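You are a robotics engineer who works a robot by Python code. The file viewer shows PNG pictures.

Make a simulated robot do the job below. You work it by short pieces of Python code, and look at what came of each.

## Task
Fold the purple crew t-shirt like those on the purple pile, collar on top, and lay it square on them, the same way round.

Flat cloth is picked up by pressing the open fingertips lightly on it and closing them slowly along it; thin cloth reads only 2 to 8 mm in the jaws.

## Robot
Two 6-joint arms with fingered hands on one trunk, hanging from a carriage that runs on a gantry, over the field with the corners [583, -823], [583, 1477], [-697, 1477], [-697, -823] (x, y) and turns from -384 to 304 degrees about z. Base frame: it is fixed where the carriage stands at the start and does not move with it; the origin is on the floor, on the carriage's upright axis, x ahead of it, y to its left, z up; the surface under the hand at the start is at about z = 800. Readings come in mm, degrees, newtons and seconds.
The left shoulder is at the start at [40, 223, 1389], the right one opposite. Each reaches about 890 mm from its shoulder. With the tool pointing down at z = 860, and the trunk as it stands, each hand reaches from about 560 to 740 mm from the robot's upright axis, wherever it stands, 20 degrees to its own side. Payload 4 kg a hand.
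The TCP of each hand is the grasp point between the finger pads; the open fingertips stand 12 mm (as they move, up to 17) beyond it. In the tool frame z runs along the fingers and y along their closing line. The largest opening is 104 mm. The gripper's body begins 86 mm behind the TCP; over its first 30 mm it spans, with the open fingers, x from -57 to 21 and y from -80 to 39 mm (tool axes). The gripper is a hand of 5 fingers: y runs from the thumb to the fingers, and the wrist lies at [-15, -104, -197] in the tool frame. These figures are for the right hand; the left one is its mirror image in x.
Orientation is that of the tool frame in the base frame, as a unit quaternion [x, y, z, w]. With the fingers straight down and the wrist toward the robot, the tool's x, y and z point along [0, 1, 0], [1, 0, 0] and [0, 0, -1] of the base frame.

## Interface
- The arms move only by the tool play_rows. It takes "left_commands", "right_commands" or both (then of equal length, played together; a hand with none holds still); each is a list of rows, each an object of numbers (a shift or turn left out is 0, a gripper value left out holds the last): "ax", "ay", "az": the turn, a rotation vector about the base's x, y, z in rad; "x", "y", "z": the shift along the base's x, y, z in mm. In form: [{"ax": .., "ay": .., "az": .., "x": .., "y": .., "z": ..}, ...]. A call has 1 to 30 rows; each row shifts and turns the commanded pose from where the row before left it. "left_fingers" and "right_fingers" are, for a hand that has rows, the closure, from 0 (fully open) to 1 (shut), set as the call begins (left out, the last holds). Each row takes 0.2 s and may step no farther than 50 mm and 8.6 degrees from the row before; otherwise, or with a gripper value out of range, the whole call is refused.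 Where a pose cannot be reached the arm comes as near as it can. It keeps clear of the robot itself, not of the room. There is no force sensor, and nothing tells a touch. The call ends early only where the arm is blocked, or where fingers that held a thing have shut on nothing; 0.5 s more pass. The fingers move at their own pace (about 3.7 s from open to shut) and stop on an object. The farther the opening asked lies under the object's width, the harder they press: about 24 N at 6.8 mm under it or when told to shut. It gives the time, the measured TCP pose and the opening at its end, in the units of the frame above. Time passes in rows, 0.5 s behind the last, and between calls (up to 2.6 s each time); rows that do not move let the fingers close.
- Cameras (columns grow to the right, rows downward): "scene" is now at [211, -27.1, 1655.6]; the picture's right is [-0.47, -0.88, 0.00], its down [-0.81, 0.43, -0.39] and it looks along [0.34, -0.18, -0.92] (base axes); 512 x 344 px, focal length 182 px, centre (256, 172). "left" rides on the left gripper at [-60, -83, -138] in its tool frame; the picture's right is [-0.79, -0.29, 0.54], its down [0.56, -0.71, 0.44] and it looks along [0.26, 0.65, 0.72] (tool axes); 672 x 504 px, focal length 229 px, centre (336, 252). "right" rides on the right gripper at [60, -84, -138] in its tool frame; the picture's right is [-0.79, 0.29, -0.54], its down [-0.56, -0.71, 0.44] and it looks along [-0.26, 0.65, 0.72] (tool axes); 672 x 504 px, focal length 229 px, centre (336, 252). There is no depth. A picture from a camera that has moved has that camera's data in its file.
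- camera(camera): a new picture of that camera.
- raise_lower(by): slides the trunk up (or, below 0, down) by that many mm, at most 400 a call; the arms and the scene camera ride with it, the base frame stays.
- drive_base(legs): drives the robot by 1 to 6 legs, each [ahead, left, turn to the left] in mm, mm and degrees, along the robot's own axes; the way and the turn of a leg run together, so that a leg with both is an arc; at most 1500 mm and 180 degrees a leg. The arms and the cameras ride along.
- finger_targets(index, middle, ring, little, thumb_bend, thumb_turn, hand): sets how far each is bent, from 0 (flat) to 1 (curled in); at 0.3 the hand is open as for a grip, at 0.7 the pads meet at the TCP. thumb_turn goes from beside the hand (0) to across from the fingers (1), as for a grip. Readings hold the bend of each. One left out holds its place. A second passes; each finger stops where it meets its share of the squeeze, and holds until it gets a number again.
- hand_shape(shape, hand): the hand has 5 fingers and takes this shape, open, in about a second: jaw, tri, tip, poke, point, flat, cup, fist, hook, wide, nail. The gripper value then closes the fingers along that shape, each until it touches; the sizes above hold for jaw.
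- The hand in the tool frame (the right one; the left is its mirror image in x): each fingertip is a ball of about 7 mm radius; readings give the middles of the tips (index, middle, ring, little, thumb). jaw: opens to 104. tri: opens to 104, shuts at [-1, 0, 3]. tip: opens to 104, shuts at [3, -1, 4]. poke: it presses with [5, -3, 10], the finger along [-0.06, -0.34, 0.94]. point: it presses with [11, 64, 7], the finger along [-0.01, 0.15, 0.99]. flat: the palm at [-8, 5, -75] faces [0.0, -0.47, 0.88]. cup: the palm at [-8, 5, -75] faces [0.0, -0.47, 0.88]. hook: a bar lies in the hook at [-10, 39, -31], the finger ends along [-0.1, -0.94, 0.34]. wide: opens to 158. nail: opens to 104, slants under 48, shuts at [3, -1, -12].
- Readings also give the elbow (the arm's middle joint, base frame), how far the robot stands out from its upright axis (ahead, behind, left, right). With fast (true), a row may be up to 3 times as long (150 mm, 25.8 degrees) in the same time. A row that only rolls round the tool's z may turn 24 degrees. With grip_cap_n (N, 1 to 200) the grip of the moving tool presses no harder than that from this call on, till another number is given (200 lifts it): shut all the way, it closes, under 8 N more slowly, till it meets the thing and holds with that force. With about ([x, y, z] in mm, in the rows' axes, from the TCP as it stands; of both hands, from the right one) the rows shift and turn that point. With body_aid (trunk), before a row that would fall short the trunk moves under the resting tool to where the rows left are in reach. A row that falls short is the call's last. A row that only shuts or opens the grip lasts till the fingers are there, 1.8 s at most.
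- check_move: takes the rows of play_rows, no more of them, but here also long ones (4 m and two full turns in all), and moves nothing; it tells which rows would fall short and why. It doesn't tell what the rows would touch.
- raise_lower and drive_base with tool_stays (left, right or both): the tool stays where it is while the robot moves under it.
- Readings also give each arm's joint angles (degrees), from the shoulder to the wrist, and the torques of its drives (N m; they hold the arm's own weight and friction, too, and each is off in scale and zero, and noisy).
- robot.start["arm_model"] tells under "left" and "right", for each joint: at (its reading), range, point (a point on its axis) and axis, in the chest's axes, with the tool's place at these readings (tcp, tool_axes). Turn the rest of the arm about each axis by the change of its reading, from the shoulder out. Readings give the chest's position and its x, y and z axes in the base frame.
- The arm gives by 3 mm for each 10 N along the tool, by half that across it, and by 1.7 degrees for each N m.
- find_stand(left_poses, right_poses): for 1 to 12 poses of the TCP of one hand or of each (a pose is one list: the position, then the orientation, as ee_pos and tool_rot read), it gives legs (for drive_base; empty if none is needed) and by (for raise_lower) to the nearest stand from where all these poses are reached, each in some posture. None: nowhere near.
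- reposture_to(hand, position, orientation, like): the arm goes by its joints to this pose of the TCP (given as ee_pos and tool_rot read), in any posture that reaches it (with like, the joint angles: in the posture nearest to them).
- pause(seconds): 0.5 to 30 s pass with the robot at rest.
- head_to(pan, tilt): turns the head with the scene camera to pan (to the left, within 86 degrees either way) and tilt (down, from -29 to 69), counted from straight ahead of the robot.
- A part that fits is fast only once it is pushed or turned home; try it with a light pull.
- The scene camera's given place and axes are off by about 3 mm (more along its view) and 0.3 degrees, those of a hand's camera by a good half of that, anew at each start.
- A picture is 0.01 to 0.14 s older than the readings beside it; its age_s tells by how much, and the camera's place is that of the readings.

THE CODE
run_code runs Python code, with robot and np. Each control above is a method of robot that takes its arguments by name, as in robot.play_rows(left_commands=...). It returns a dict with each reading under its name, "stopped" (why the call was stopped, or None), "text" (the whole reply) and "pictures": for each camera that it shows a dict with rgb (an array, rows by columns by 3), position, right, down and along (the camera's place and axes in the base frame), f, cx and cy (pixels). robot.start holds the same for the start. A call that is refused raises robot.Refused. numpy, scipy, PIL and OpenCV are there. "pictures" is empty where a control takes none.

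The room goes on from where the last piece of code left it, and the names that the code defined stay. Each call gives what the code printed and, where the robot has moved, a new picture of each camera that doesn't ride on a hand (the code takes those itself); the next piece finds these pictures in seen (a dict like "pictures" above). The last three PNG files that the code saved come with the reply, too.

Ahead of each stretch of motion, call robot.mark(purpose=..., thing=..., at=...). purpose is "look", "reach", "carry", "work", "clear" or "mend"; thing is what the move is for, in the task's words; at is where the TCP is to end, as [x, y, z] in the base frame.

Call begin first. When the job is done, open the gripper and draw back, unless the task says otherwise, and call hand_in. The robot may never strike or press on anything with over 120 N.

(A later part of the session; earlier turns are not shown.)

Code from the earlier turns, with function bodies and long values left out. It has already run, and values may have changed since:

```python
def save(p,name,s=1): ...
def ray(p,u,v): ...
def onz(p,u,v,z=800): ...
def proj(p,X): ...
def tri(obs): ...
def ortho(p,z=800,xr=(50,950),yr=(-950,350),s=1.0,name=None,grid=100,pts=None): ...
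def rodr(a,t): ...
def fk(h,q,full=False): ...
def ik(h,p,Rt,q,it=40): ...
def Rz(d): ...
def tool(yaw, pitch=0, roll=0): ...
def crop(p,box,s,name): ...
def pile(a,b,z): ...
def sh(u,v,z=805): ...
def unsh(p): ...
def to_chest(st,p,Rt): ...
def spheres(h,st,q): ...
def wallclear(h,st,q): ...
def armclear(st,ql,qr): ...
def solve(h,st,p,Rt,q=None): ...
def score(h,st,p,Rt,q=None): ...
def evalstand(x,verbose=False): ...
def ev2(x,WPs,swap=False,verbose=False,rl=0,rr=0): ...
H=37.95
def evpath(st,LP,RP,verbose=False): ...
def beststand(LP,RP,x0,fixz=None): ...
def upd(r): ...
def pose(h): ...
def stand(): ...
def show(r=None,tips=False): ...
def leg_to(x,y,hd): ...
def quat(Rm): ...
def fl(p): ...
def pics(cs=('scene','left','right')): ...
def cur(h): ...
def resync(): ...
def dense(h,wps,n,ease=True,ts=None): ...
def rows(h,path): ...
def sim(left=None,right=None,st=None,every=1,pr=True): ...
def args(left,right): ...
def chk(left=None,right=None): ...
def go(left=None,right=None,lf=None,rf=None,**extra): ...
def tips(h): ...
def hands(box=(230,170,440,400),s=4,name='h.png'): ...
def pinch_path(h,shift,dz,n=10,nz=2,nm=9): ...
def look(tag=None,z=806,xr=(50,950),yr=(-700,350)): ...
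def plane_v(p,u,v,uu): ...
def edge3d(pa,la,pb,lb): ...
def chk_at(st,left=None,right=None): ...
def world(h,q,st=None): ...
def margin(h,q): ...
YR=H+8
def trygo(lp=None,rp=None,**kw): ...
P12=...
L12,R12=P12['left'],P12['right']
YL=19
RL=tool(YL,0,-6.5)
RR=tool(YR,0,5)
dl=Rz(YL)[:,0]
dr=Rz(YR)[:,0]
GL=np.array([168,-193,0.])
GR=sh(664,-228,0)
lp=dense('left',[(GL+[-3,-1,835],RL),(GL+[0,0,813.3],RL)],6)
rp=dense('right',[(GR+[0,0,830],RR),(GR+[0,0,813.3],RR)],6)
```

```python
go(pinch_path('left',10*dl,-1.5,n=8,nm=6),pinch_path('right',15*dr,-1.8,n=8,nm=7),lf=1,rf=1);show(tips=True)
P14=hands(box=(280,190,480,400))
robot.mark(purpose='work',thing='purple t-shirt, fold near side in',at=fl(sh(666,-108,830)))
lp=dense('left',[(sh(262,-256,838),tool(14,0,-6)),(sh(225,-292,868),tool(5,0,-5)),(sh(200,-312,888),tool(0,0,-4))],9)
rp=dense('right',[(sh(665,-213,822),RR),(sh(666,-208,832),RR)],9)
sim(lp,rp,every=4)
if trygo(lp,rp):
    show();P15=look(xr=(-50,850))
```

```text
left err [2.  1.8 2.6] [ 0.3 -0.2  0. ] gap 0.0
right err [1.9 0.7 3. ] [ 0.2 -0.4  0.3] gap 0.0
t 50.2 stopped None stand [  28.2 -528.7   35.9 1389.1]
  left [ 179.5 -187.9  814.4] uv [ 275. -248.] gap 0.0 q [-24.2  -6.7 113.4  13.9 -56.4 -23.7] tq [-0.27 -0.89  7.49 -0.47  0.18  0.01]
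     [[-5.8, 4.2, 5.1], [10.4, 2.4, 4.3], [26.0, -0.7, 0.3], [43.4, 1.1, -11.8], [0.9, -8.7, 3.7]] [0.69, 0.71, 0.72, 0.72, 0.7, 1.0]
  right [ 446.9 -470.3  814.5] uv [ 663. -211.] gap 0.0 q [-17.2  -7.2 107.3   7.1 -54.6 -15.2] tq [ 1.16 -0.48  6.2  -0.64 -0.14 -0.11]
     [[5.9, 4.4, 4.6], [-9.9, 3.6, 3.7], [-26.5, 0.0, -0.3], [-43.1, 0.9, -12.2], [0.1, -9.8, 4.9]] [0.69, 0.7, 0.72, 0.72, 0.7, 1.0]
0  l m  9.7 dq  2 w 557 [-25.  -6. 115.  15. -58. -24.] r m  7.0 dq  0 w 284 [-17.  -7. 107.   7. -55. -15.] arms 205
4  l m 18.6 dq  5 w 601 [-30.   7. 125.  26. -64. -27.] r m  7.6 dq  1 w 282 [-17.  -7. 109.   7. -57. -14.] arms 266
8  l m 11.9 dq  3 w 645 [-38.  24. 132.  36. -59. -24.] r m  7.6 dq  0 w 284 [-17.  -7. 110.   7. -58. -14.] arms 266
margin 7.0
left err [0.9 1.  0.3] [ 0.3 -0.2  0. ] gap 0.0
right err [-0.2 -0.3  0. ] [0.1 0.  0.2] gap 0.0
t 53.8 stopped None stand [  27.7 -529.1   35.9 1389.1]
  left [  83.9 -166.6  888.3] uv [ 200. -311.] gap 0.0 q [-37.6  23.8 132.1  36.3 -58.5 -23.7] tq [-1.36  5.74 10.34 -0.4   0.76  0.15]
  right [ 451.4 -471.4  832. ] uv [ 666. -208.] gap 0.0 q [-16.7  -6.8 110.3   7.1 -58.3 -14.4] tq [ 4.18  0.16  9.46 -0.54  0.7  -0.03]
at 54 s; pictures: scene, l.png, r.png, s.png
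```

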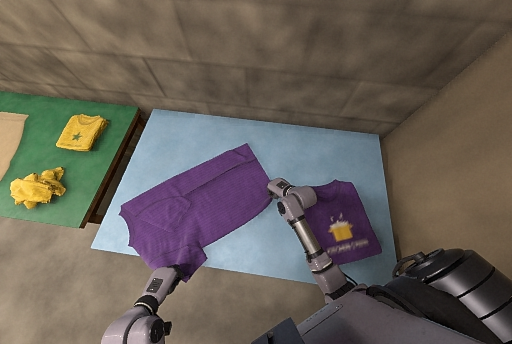

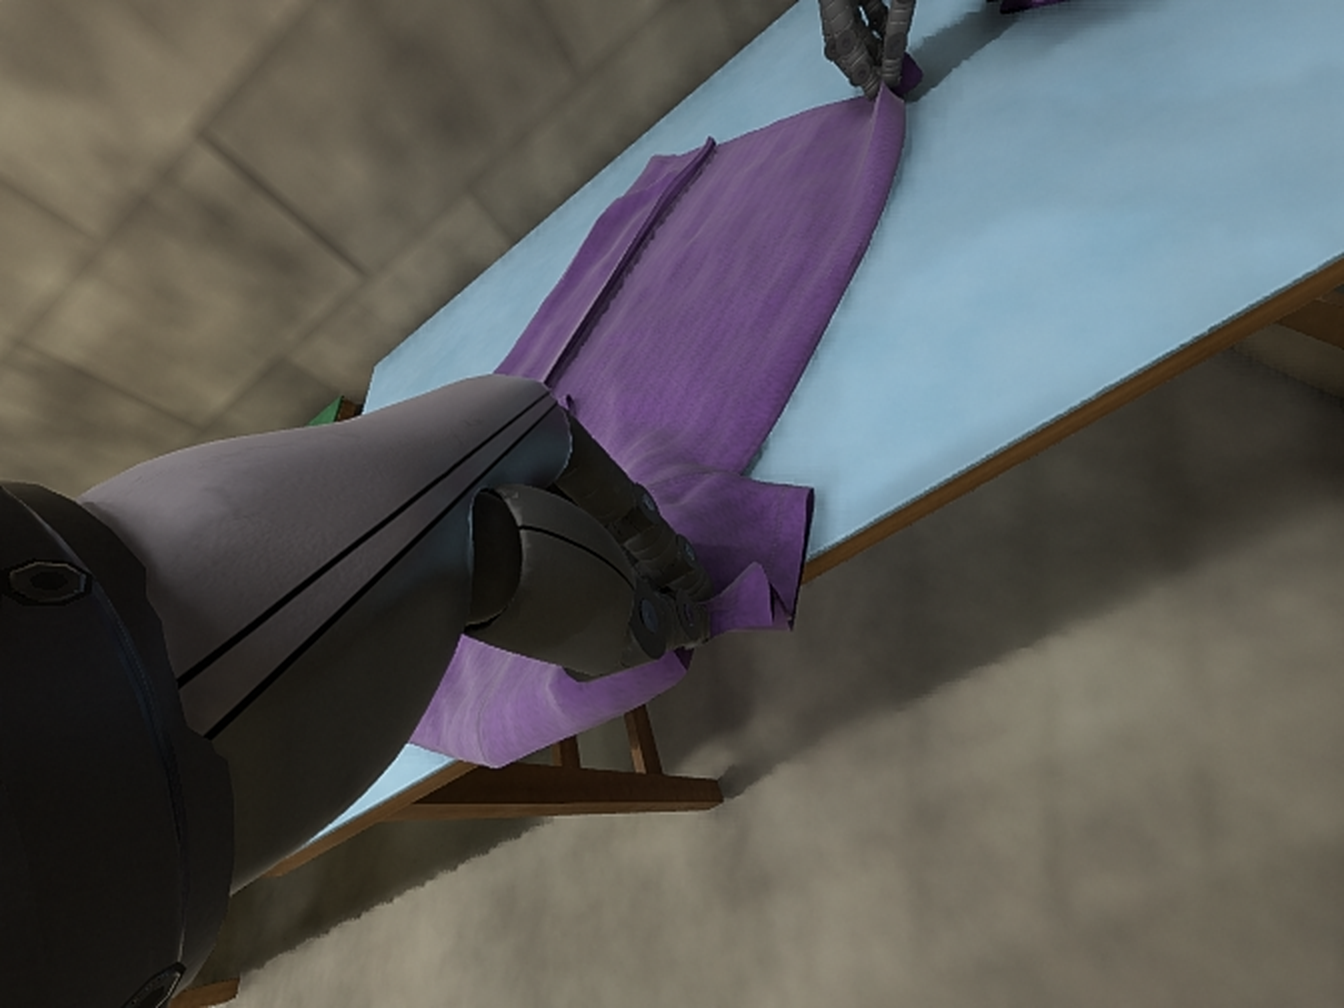

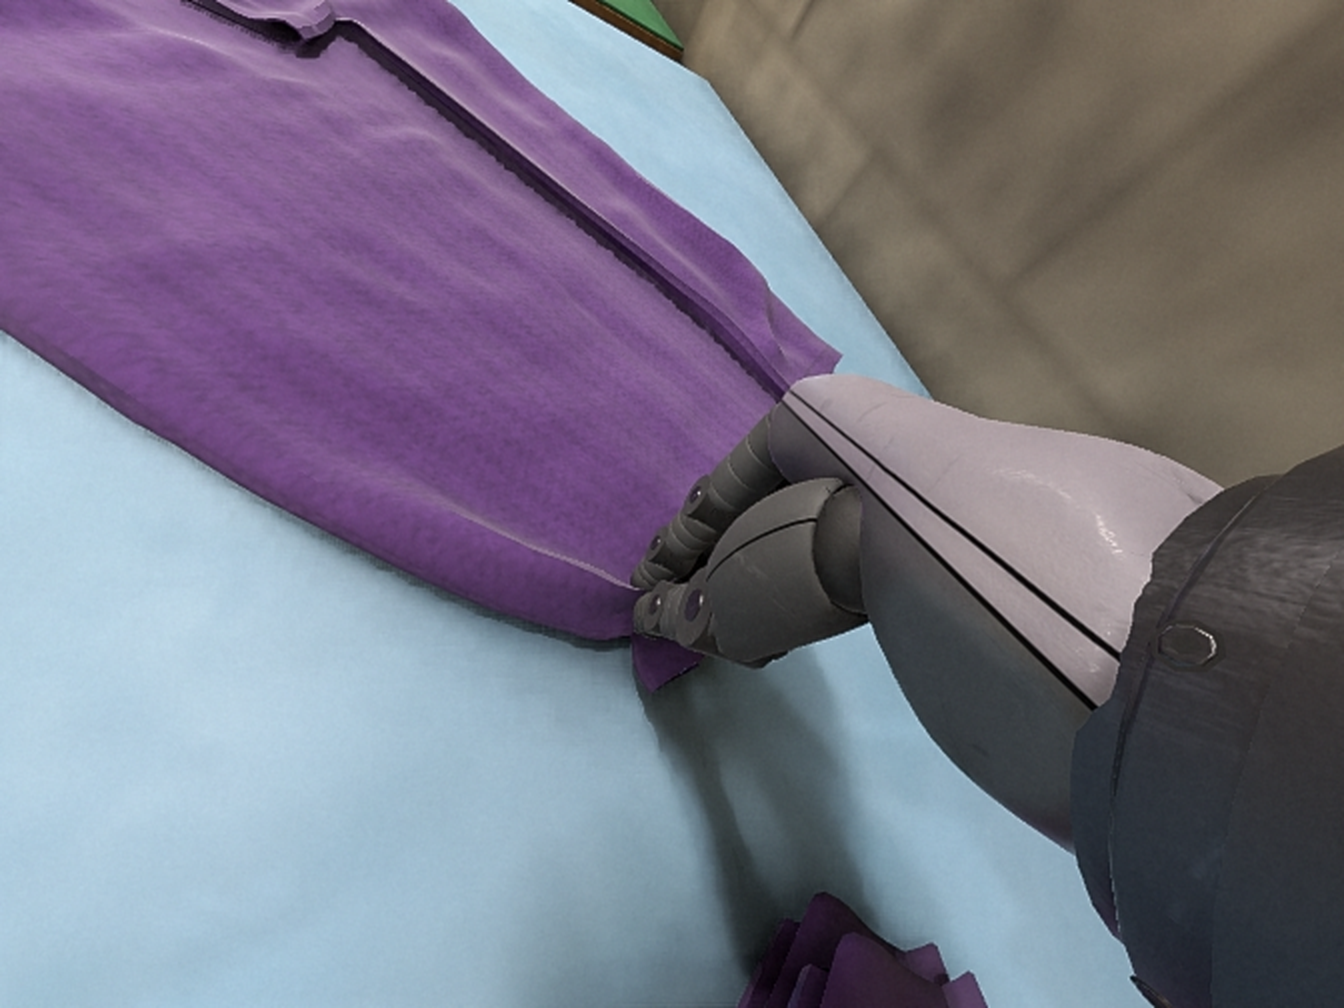

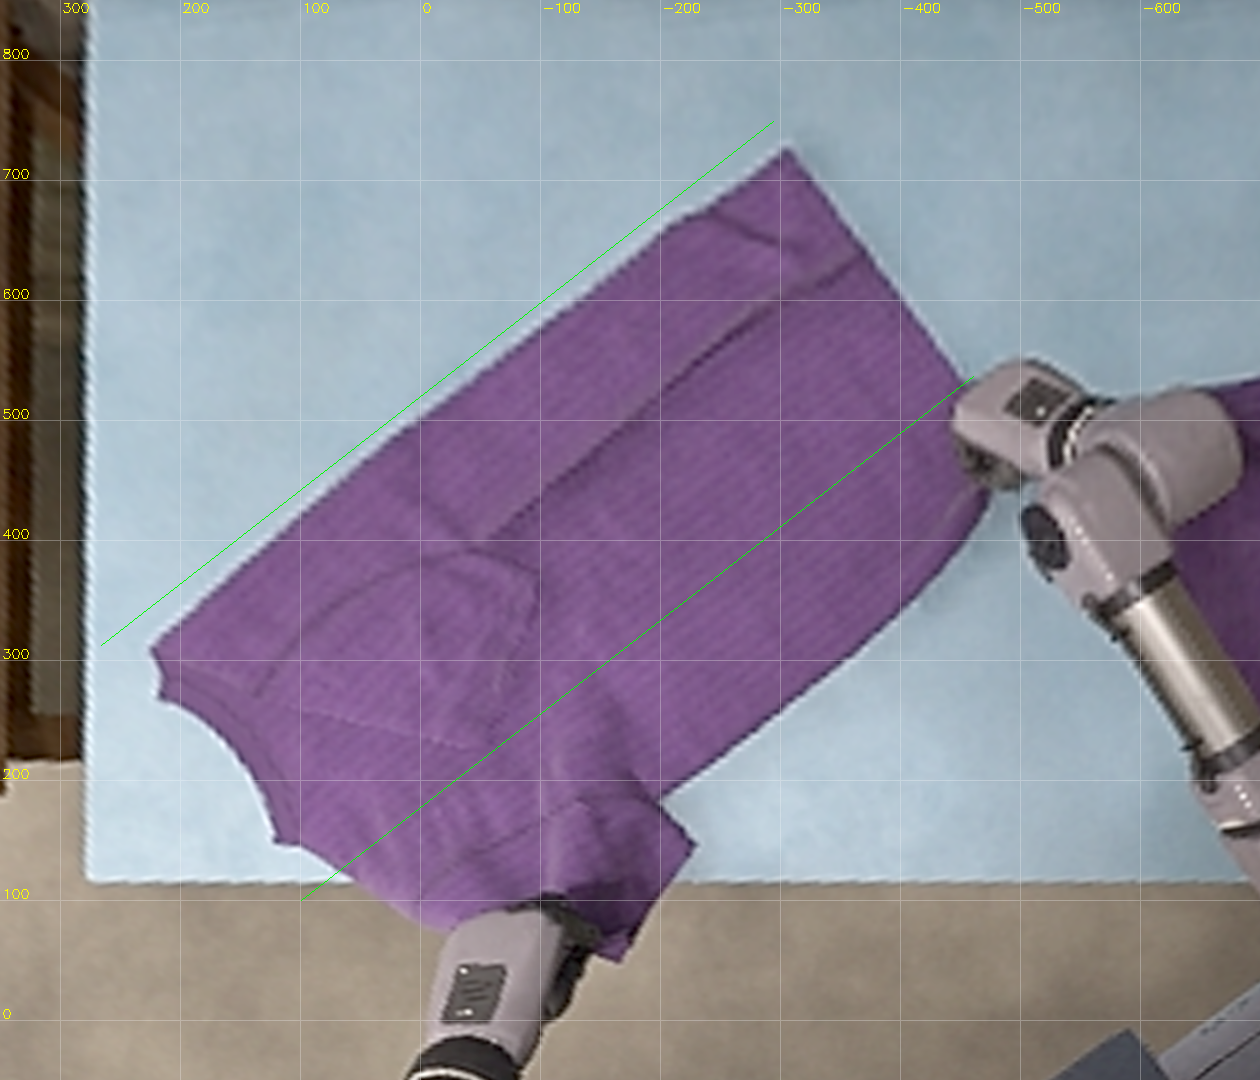

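```python
lp=dense('left',[(sh(197,-258,950),tool(8,0,-4)),(sh(195,-148,983),tool(22,-3,-3)),(sh(195,-70,955),tool(33,-6,-1)),(sh(195,-25,915),tool(38,-8,0))],15)
rp=dense('right',[(sh(667,-187,850),tool(YR,-3,5)),(sh(668,-153,859),tool(YR-3,-10,5)),(sh(668,-133,855),tool(H+2,-16,5)),(sh(668,-120,847),tool(H,-20,5))],15)
sim(lp,rp,every=4)
if trygo(lp,rp):
    show();P16=look(xr=(-50,850))
```

```text
0  l m 10.5 dq  3 w 645 [-37.  25. 133.  36. -60. -21.] r m  7.5 dq  1 w 284 [-16.  -7. 110.   6. -60. -14.] arms 266
4  l m  6.8 dq  5 w 645 [-26.  24. 137.  31. -72.  -6.] r m  7.0 dq  2 w 284 [-10.  -7. 109.   4. -67. -12.] arms 266
8  l m 20.8 dq  5 w 613 [ -0.   8. 123.  15. -89.  -4.] r m  5.7 dq  2 w 284 [ -1.  -8. 102.  -0. -76.  -6.] arms 266
12  l m 24.1 dq  5 w 547 [ 13.   1.  99.   2. -82.   0.] r m  6.0 dq  2 w 284 [  7.  -8.  92.  -3. -81.  -1.] arms 240
14  l m 23.3 dq  4 w 532 [ 16.   0.  91.  -1. -77.   2.] r m  6.4 dq  1 w 282 [  9.  -8.  89.  -3. -81.   1.] arms 237
margin 5.6
left err [ 0.8  0.5 -0.1] [ 0.3  0.  -0.2] gap 0.0
right err [ 0.1 -0.7  0. ] [-0.1  0.1  0.1] gap 0.0
t 57.5 stopped None stand [  27.7 -529.    35.9 1389.1]
  left [307.   13.4 914.9] uv [195. -24.] gap 0.0 q [ 15.8   0.2  90.4  -1.  -77.    1.7] tq [19.46  0.62 11.17 -0.87  0.84  0.04]
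  right [ 522.3 -419.2  847. ] uv [ 669. -120.] gap 0.0 q [  9.2  -7.7  88.9  -3.1 -81.3   0.5] tq [10.59 -1.2   8.84 -0.82  0.52 -0.1 ]
at 58 s; pictures: scene, l.png, r.png, s.png
```

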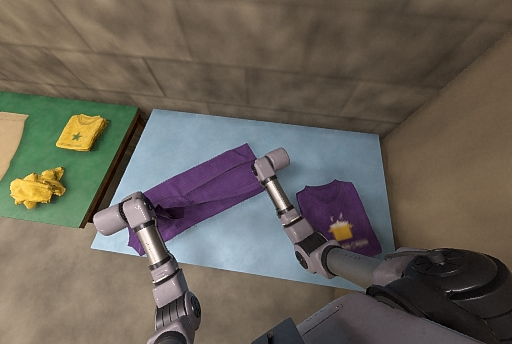

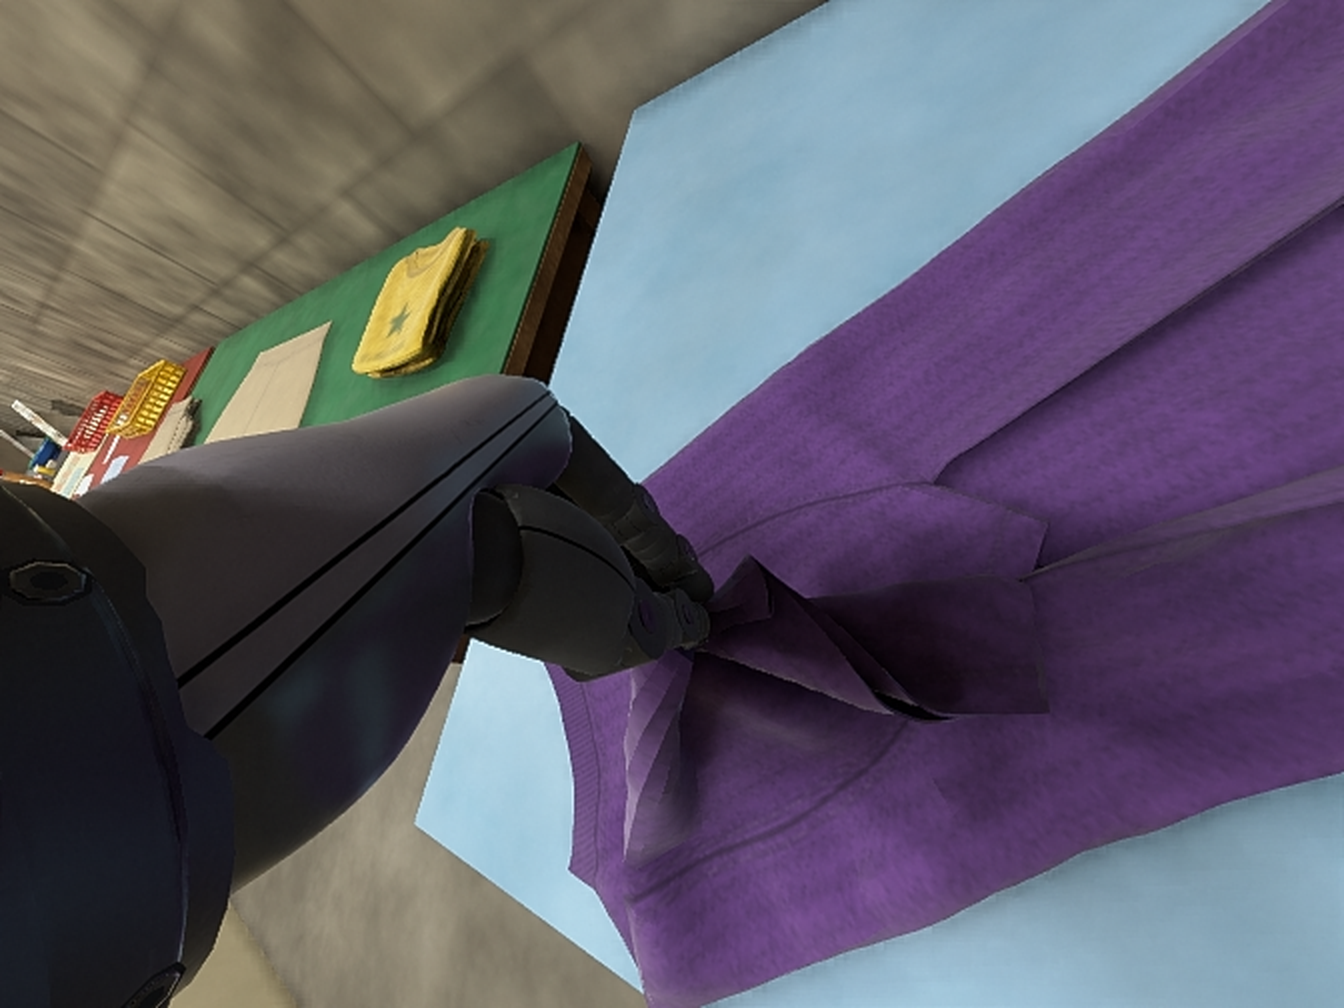

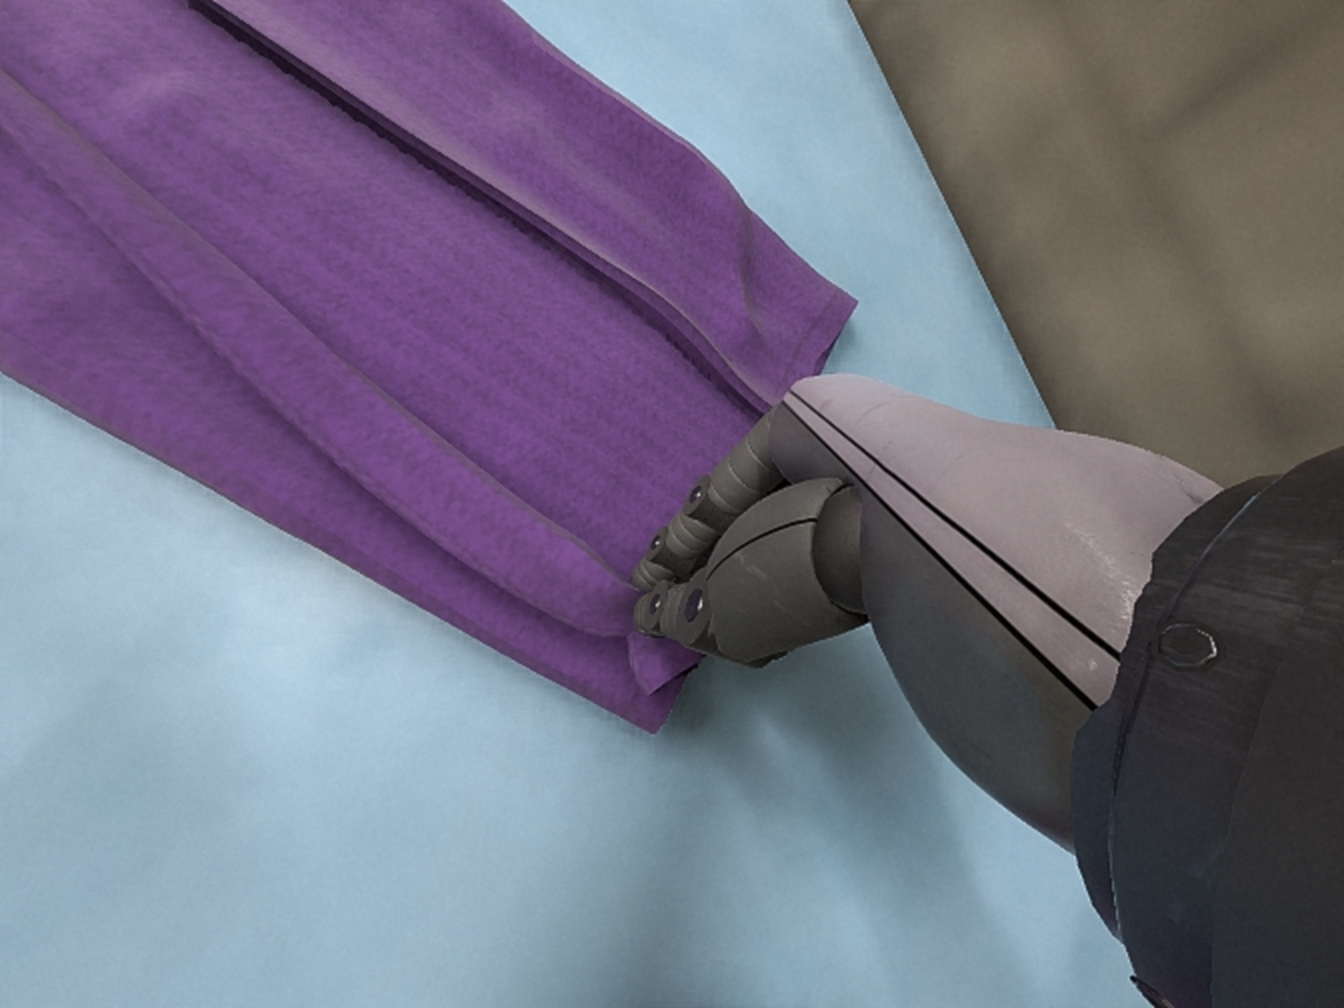

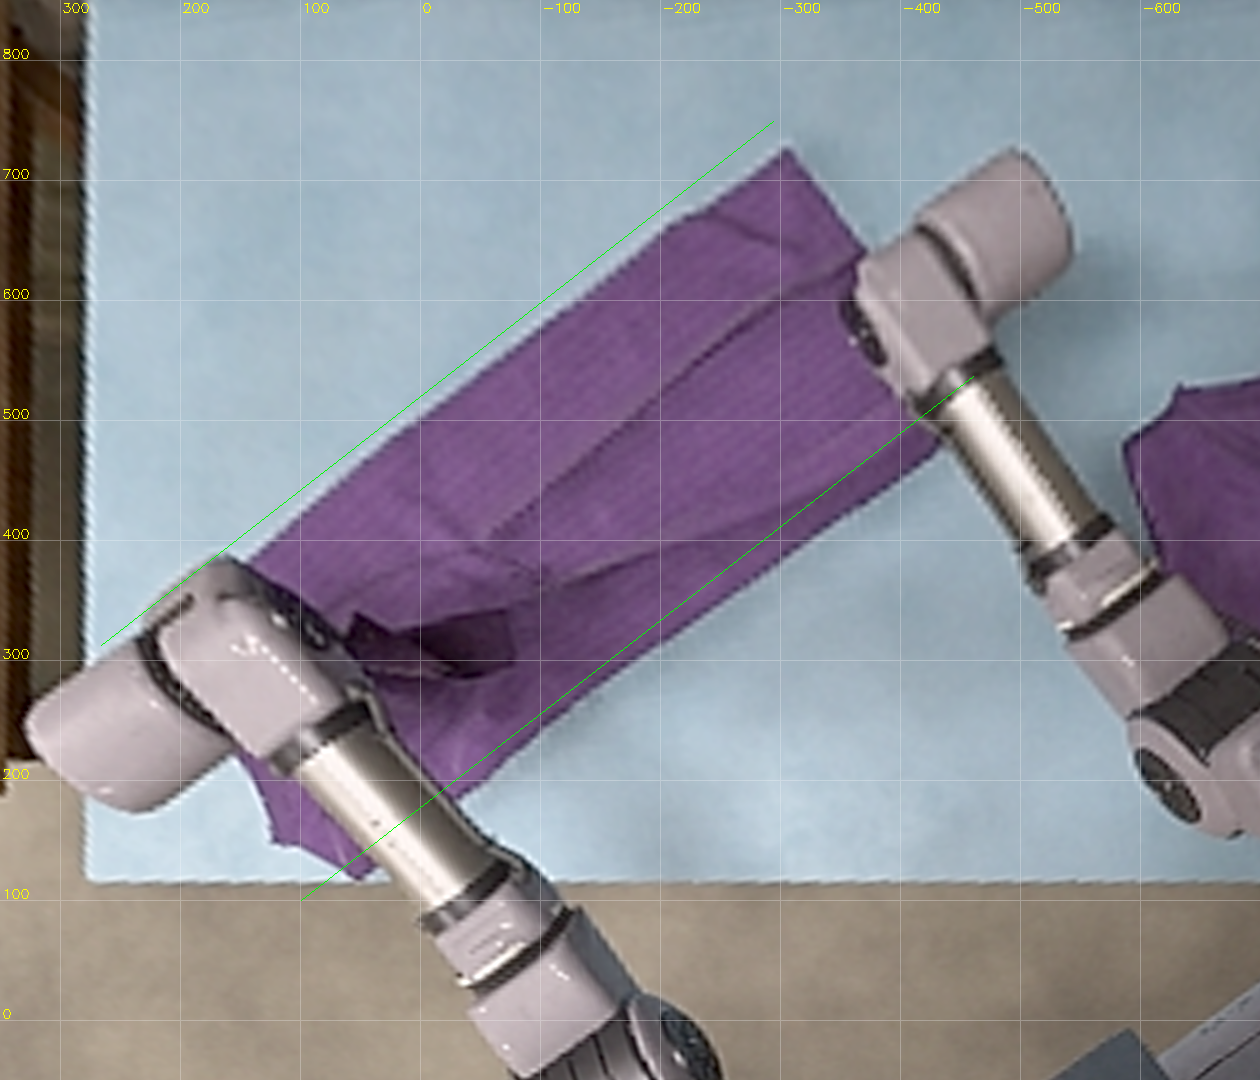

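```python
L16,R16=P16['left'],P16['right']
print([unsh(onz(L16,u/2,v/2,807)).round(0) for u,v in [(700,1005),(900,935),(1100,845),(1340,775)]],[unsh(onz(R16,u/2,v/2,807)).round(0) for u,v in [(0,372),(300,540),(654,734)]])
print('far',[unsh(onz(L16,u/2,v/2,809)).round(0) for u,v in [(645,482),(830,333),(1000,205),(1270,3)]],[unsh(onz(R16,u/2,v/2,809)).round(0) for u,v in [(503,0),(690,145),(750,210),(858,302)]])
lp=dense('left',[(sh(193,12,880),tool(50,-10,-2)),(sh(190,40,843),tool(60,-12,-4))],8)
rp=dense('right',[(sh(668,-106,840),tool(H,-23,5)),(sh(668,-94,830),tool(H,-26,5))],8)
sim(lp,rp,every=4)
if trygo(lp,rp):
    show();P17=look(xr=(-50,850))
```

```text
[array([  79., -154.]), array([ 181., -153.]), array([ 265., -148.]), array([ 338., -152.])] [array([ 445., -156.]), array([ 547., -160.]), array([ 704., -165.])]
far [array([162., 116.]), array([323., 123.]), array([437., 123.]), array([578., 122.])] [array([450., 126.]), array([571., 130.]), array([621., 119.]), array([710., 115.])]
0  l m 23.2 dq  2 w 529 [ 17.   0.  88.  -1. -76.   4.] r m  6.6 dq  1 w 280 [ 10.  -8.  88.  -3. -81.   1.] arms 237
4  l m 22.7 dq  6 w 508 [ 24.  -0.  69.  -6. -67.  19.] r m  8.9 dq  2 w 266 [ 15.  -7.  80.  -3. -82.   2.] arms 240
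7  l m 22.9 dq  3 w 495 [ 29.  -0.  56.  -8. -61.  28.] r m 10.1 dq  1 w 258 [ 18.  -7.  75.  -2. -81.   2.] arms 245
margin 6.6
left err [0.5 0.9 0.6] [ 0.   0.1 -0. ] gap 0.0
right err [ 0.  -0.3 -0.3] [ 0.1 -0.4  0.2] gap 0.0
t 59.9 stopped None stand [  27.6 -529.1   35.9 1389.1]
  left [354.9  57.7 843.6] uv [190.  41.] gap 0.0 q [ 29.4  -0.1  55.8  -8.2 -61.1  28.2] tq [25.72  1.   10.55 -0.97  0.74  0.14]
  right [ 542.7 -402.9  829.7] uv [668. -94.] gap 0.0 q [ 17.4  -6.8  75.   -2.5 -81.1   2. ] tq [12.25 -1.07  9.11 -0.8   0.4  -0.08]
at 60 s; pictures: scene, l.png, r.png, s.png
```

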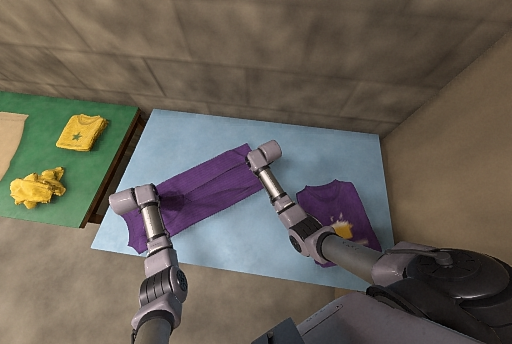

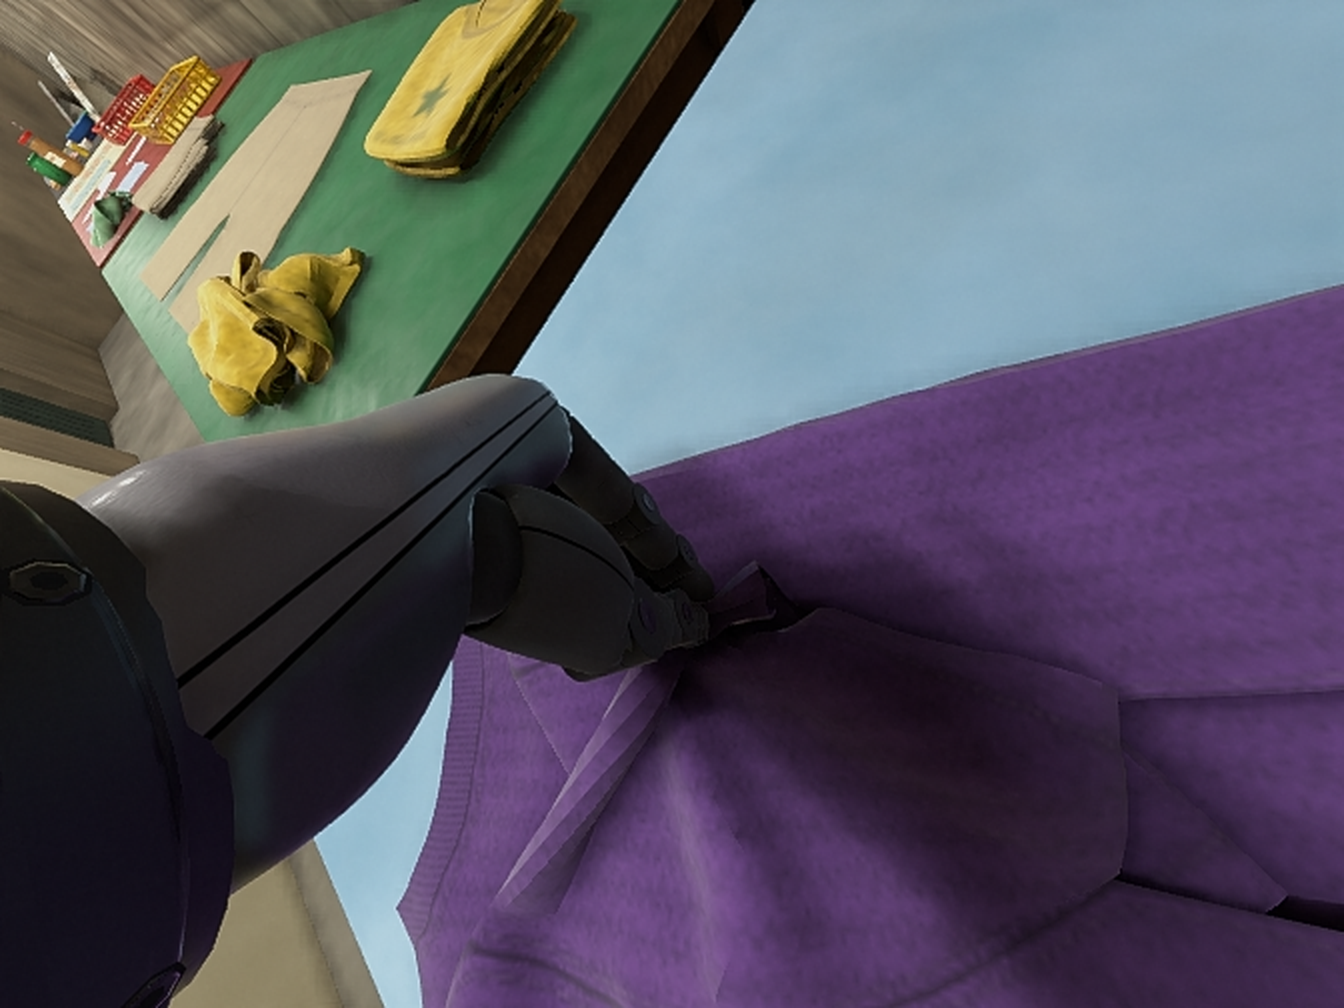

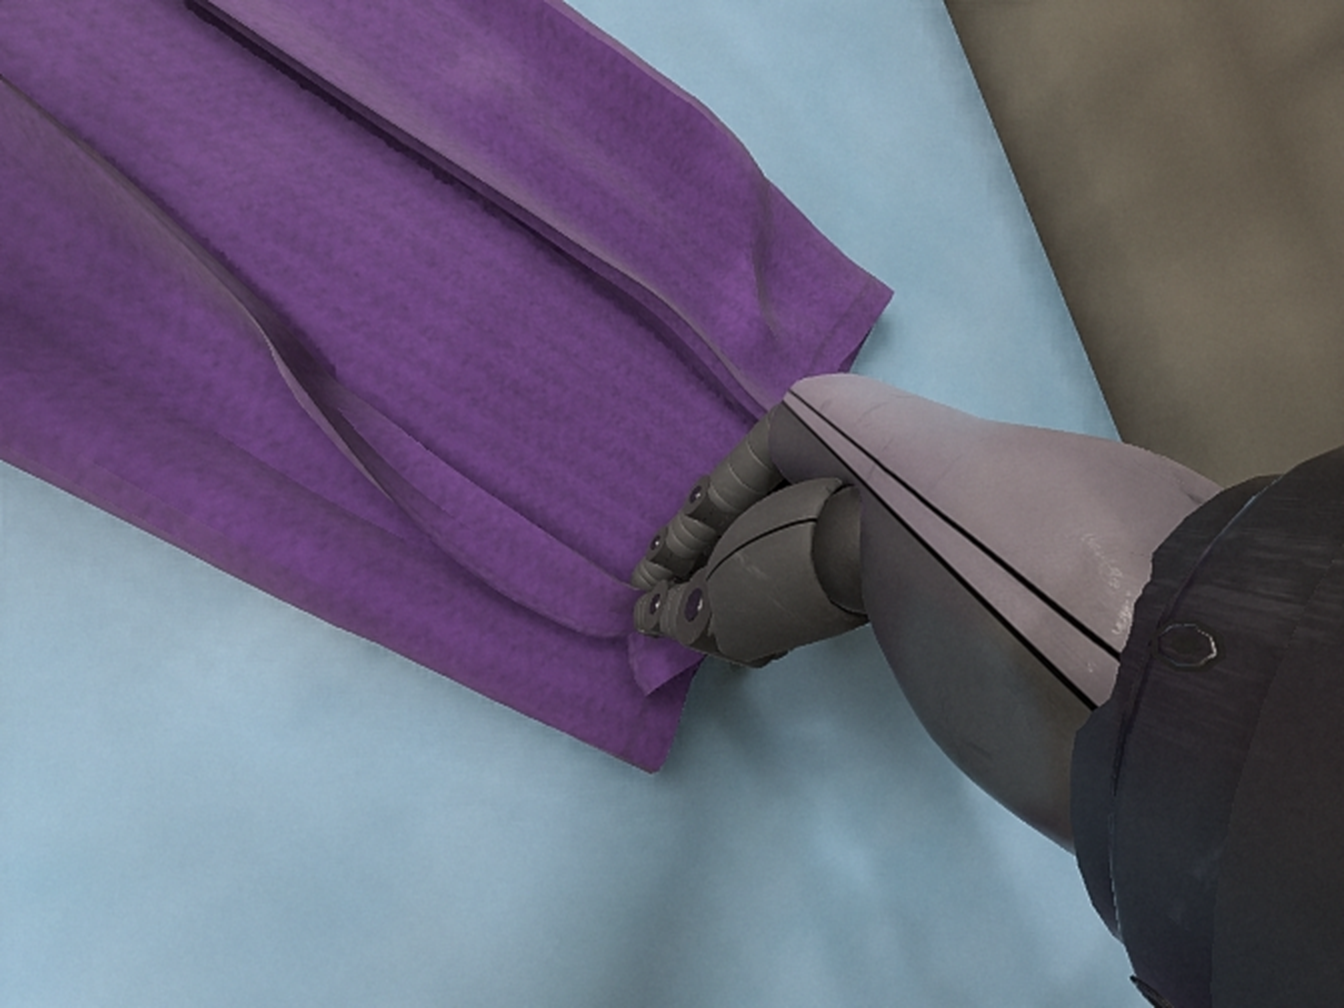

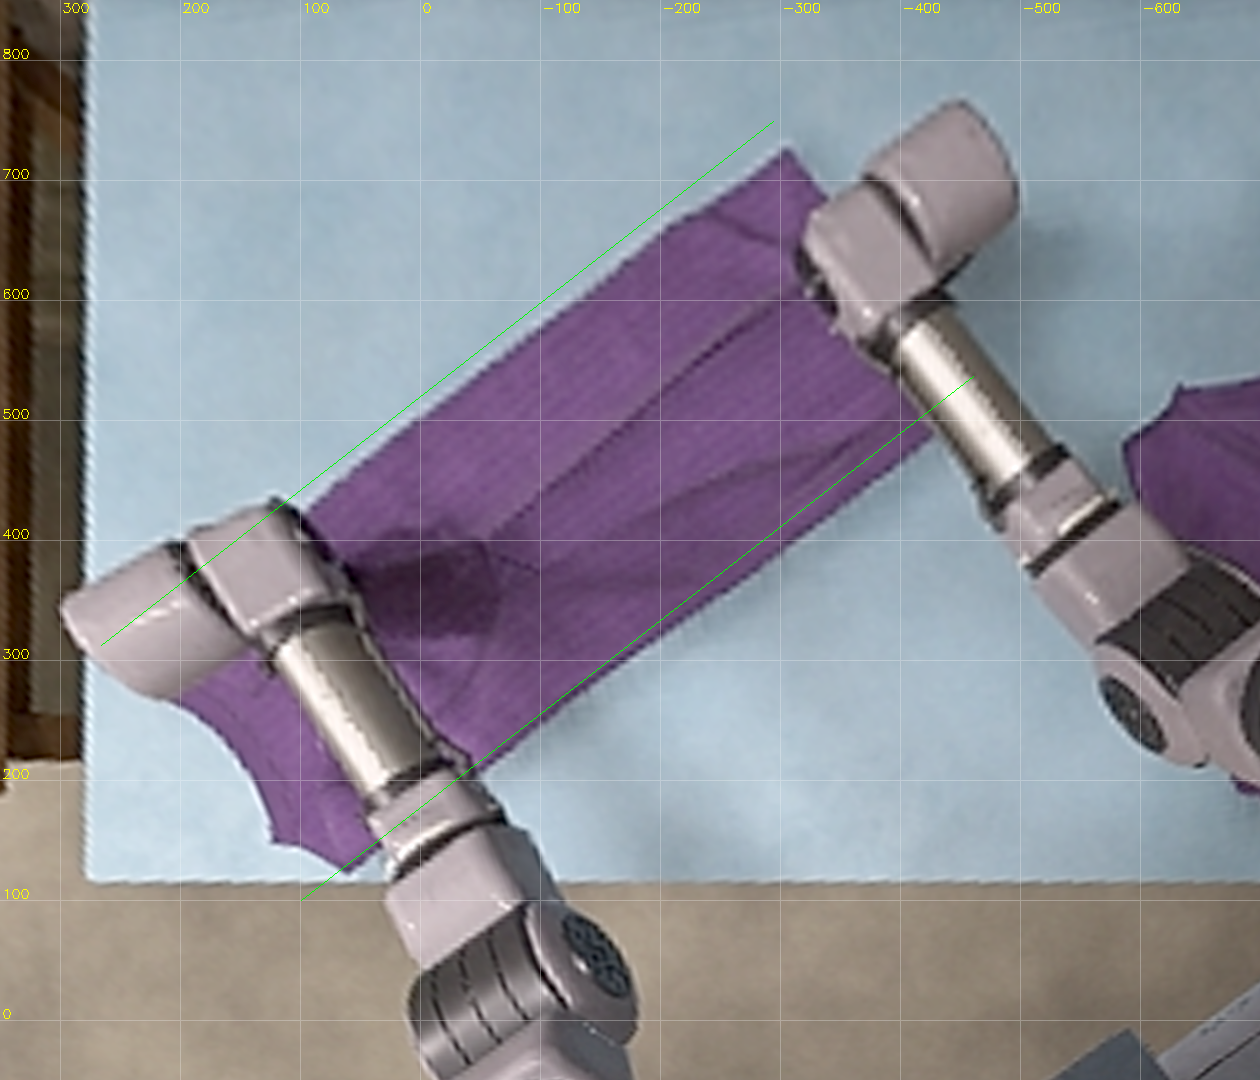

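```python
robot.mark(purpose='work',thing='purple t-shirt, let the near flap go and brush it flat',at=fl(sh(668,-15,827)))
lp=dense('left',[(sh(190,44,838),tool(56,-4,-3))],6)
rp=dense('right',[(sh(669,-94,826),tool(H,-4,3))],6)
trygo(lp,rp,lf=0.7,rf=0.7)
P18=hands(box=(280,190,480,400))
lp=dense('left',[(sh(190,60,836),tool(52,2,-2)),(sh(188,88,837),tool(48,6,0)),(sh(188,104,846),tool(44,7,0)),(sh(190,105,900),tool(H,5,0))],13,ts=[0,1.2,3,4,6])
rp=dense('right',[(sh(670,-78,825),tool(H,6,3)),(sh(671,-32,827),tool(H,12,3)),(sh(671,-8,834),tool(H,12,3)),(sh(671,0,900),tool(H,5,3))],13,ts=[0,1.2,3,4,6])
if trygo(lp,rp):
    show();P19=look(xr=(-50,850))
```

```text
margin 5.1
left err [0.2 0.8 0.6] [ 0.2  0.4 -0.1] gap 33.6
right err [ 0.1 -0.5  0.1] [-0.3  0.   0.2] gap 32.5
margin 5.2
left err [0.2 0.7 0.4] [-0.1  0.1  0.1] gap 33.6
right err [-0.3 -0.3  0.3] [0.2 0.1 0.1] gap 32.5
t 64.8 stopped None stand [  27.7 -529.    35.9 1389.1]
  left [405.8  97.4 900.4] uv [190. 106.] gap 33.6 q [ 31.1   1.1  60.2  -0.4 -49.4   2. ] tq [26.41  2.03 10.7  -0.8   1.09  0.14]
  right [ 618.3 -347.4  900.3] uv [671.  -0.] gap 32.5 q [ 14.3  -8.   85.7  -3.7 -58.1  -1.5] tq [12.66 -0.35  9.47 -0.68  0.8  -0.08]
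at 65 s; pictures: scene, l.png, r.png, s.png
```

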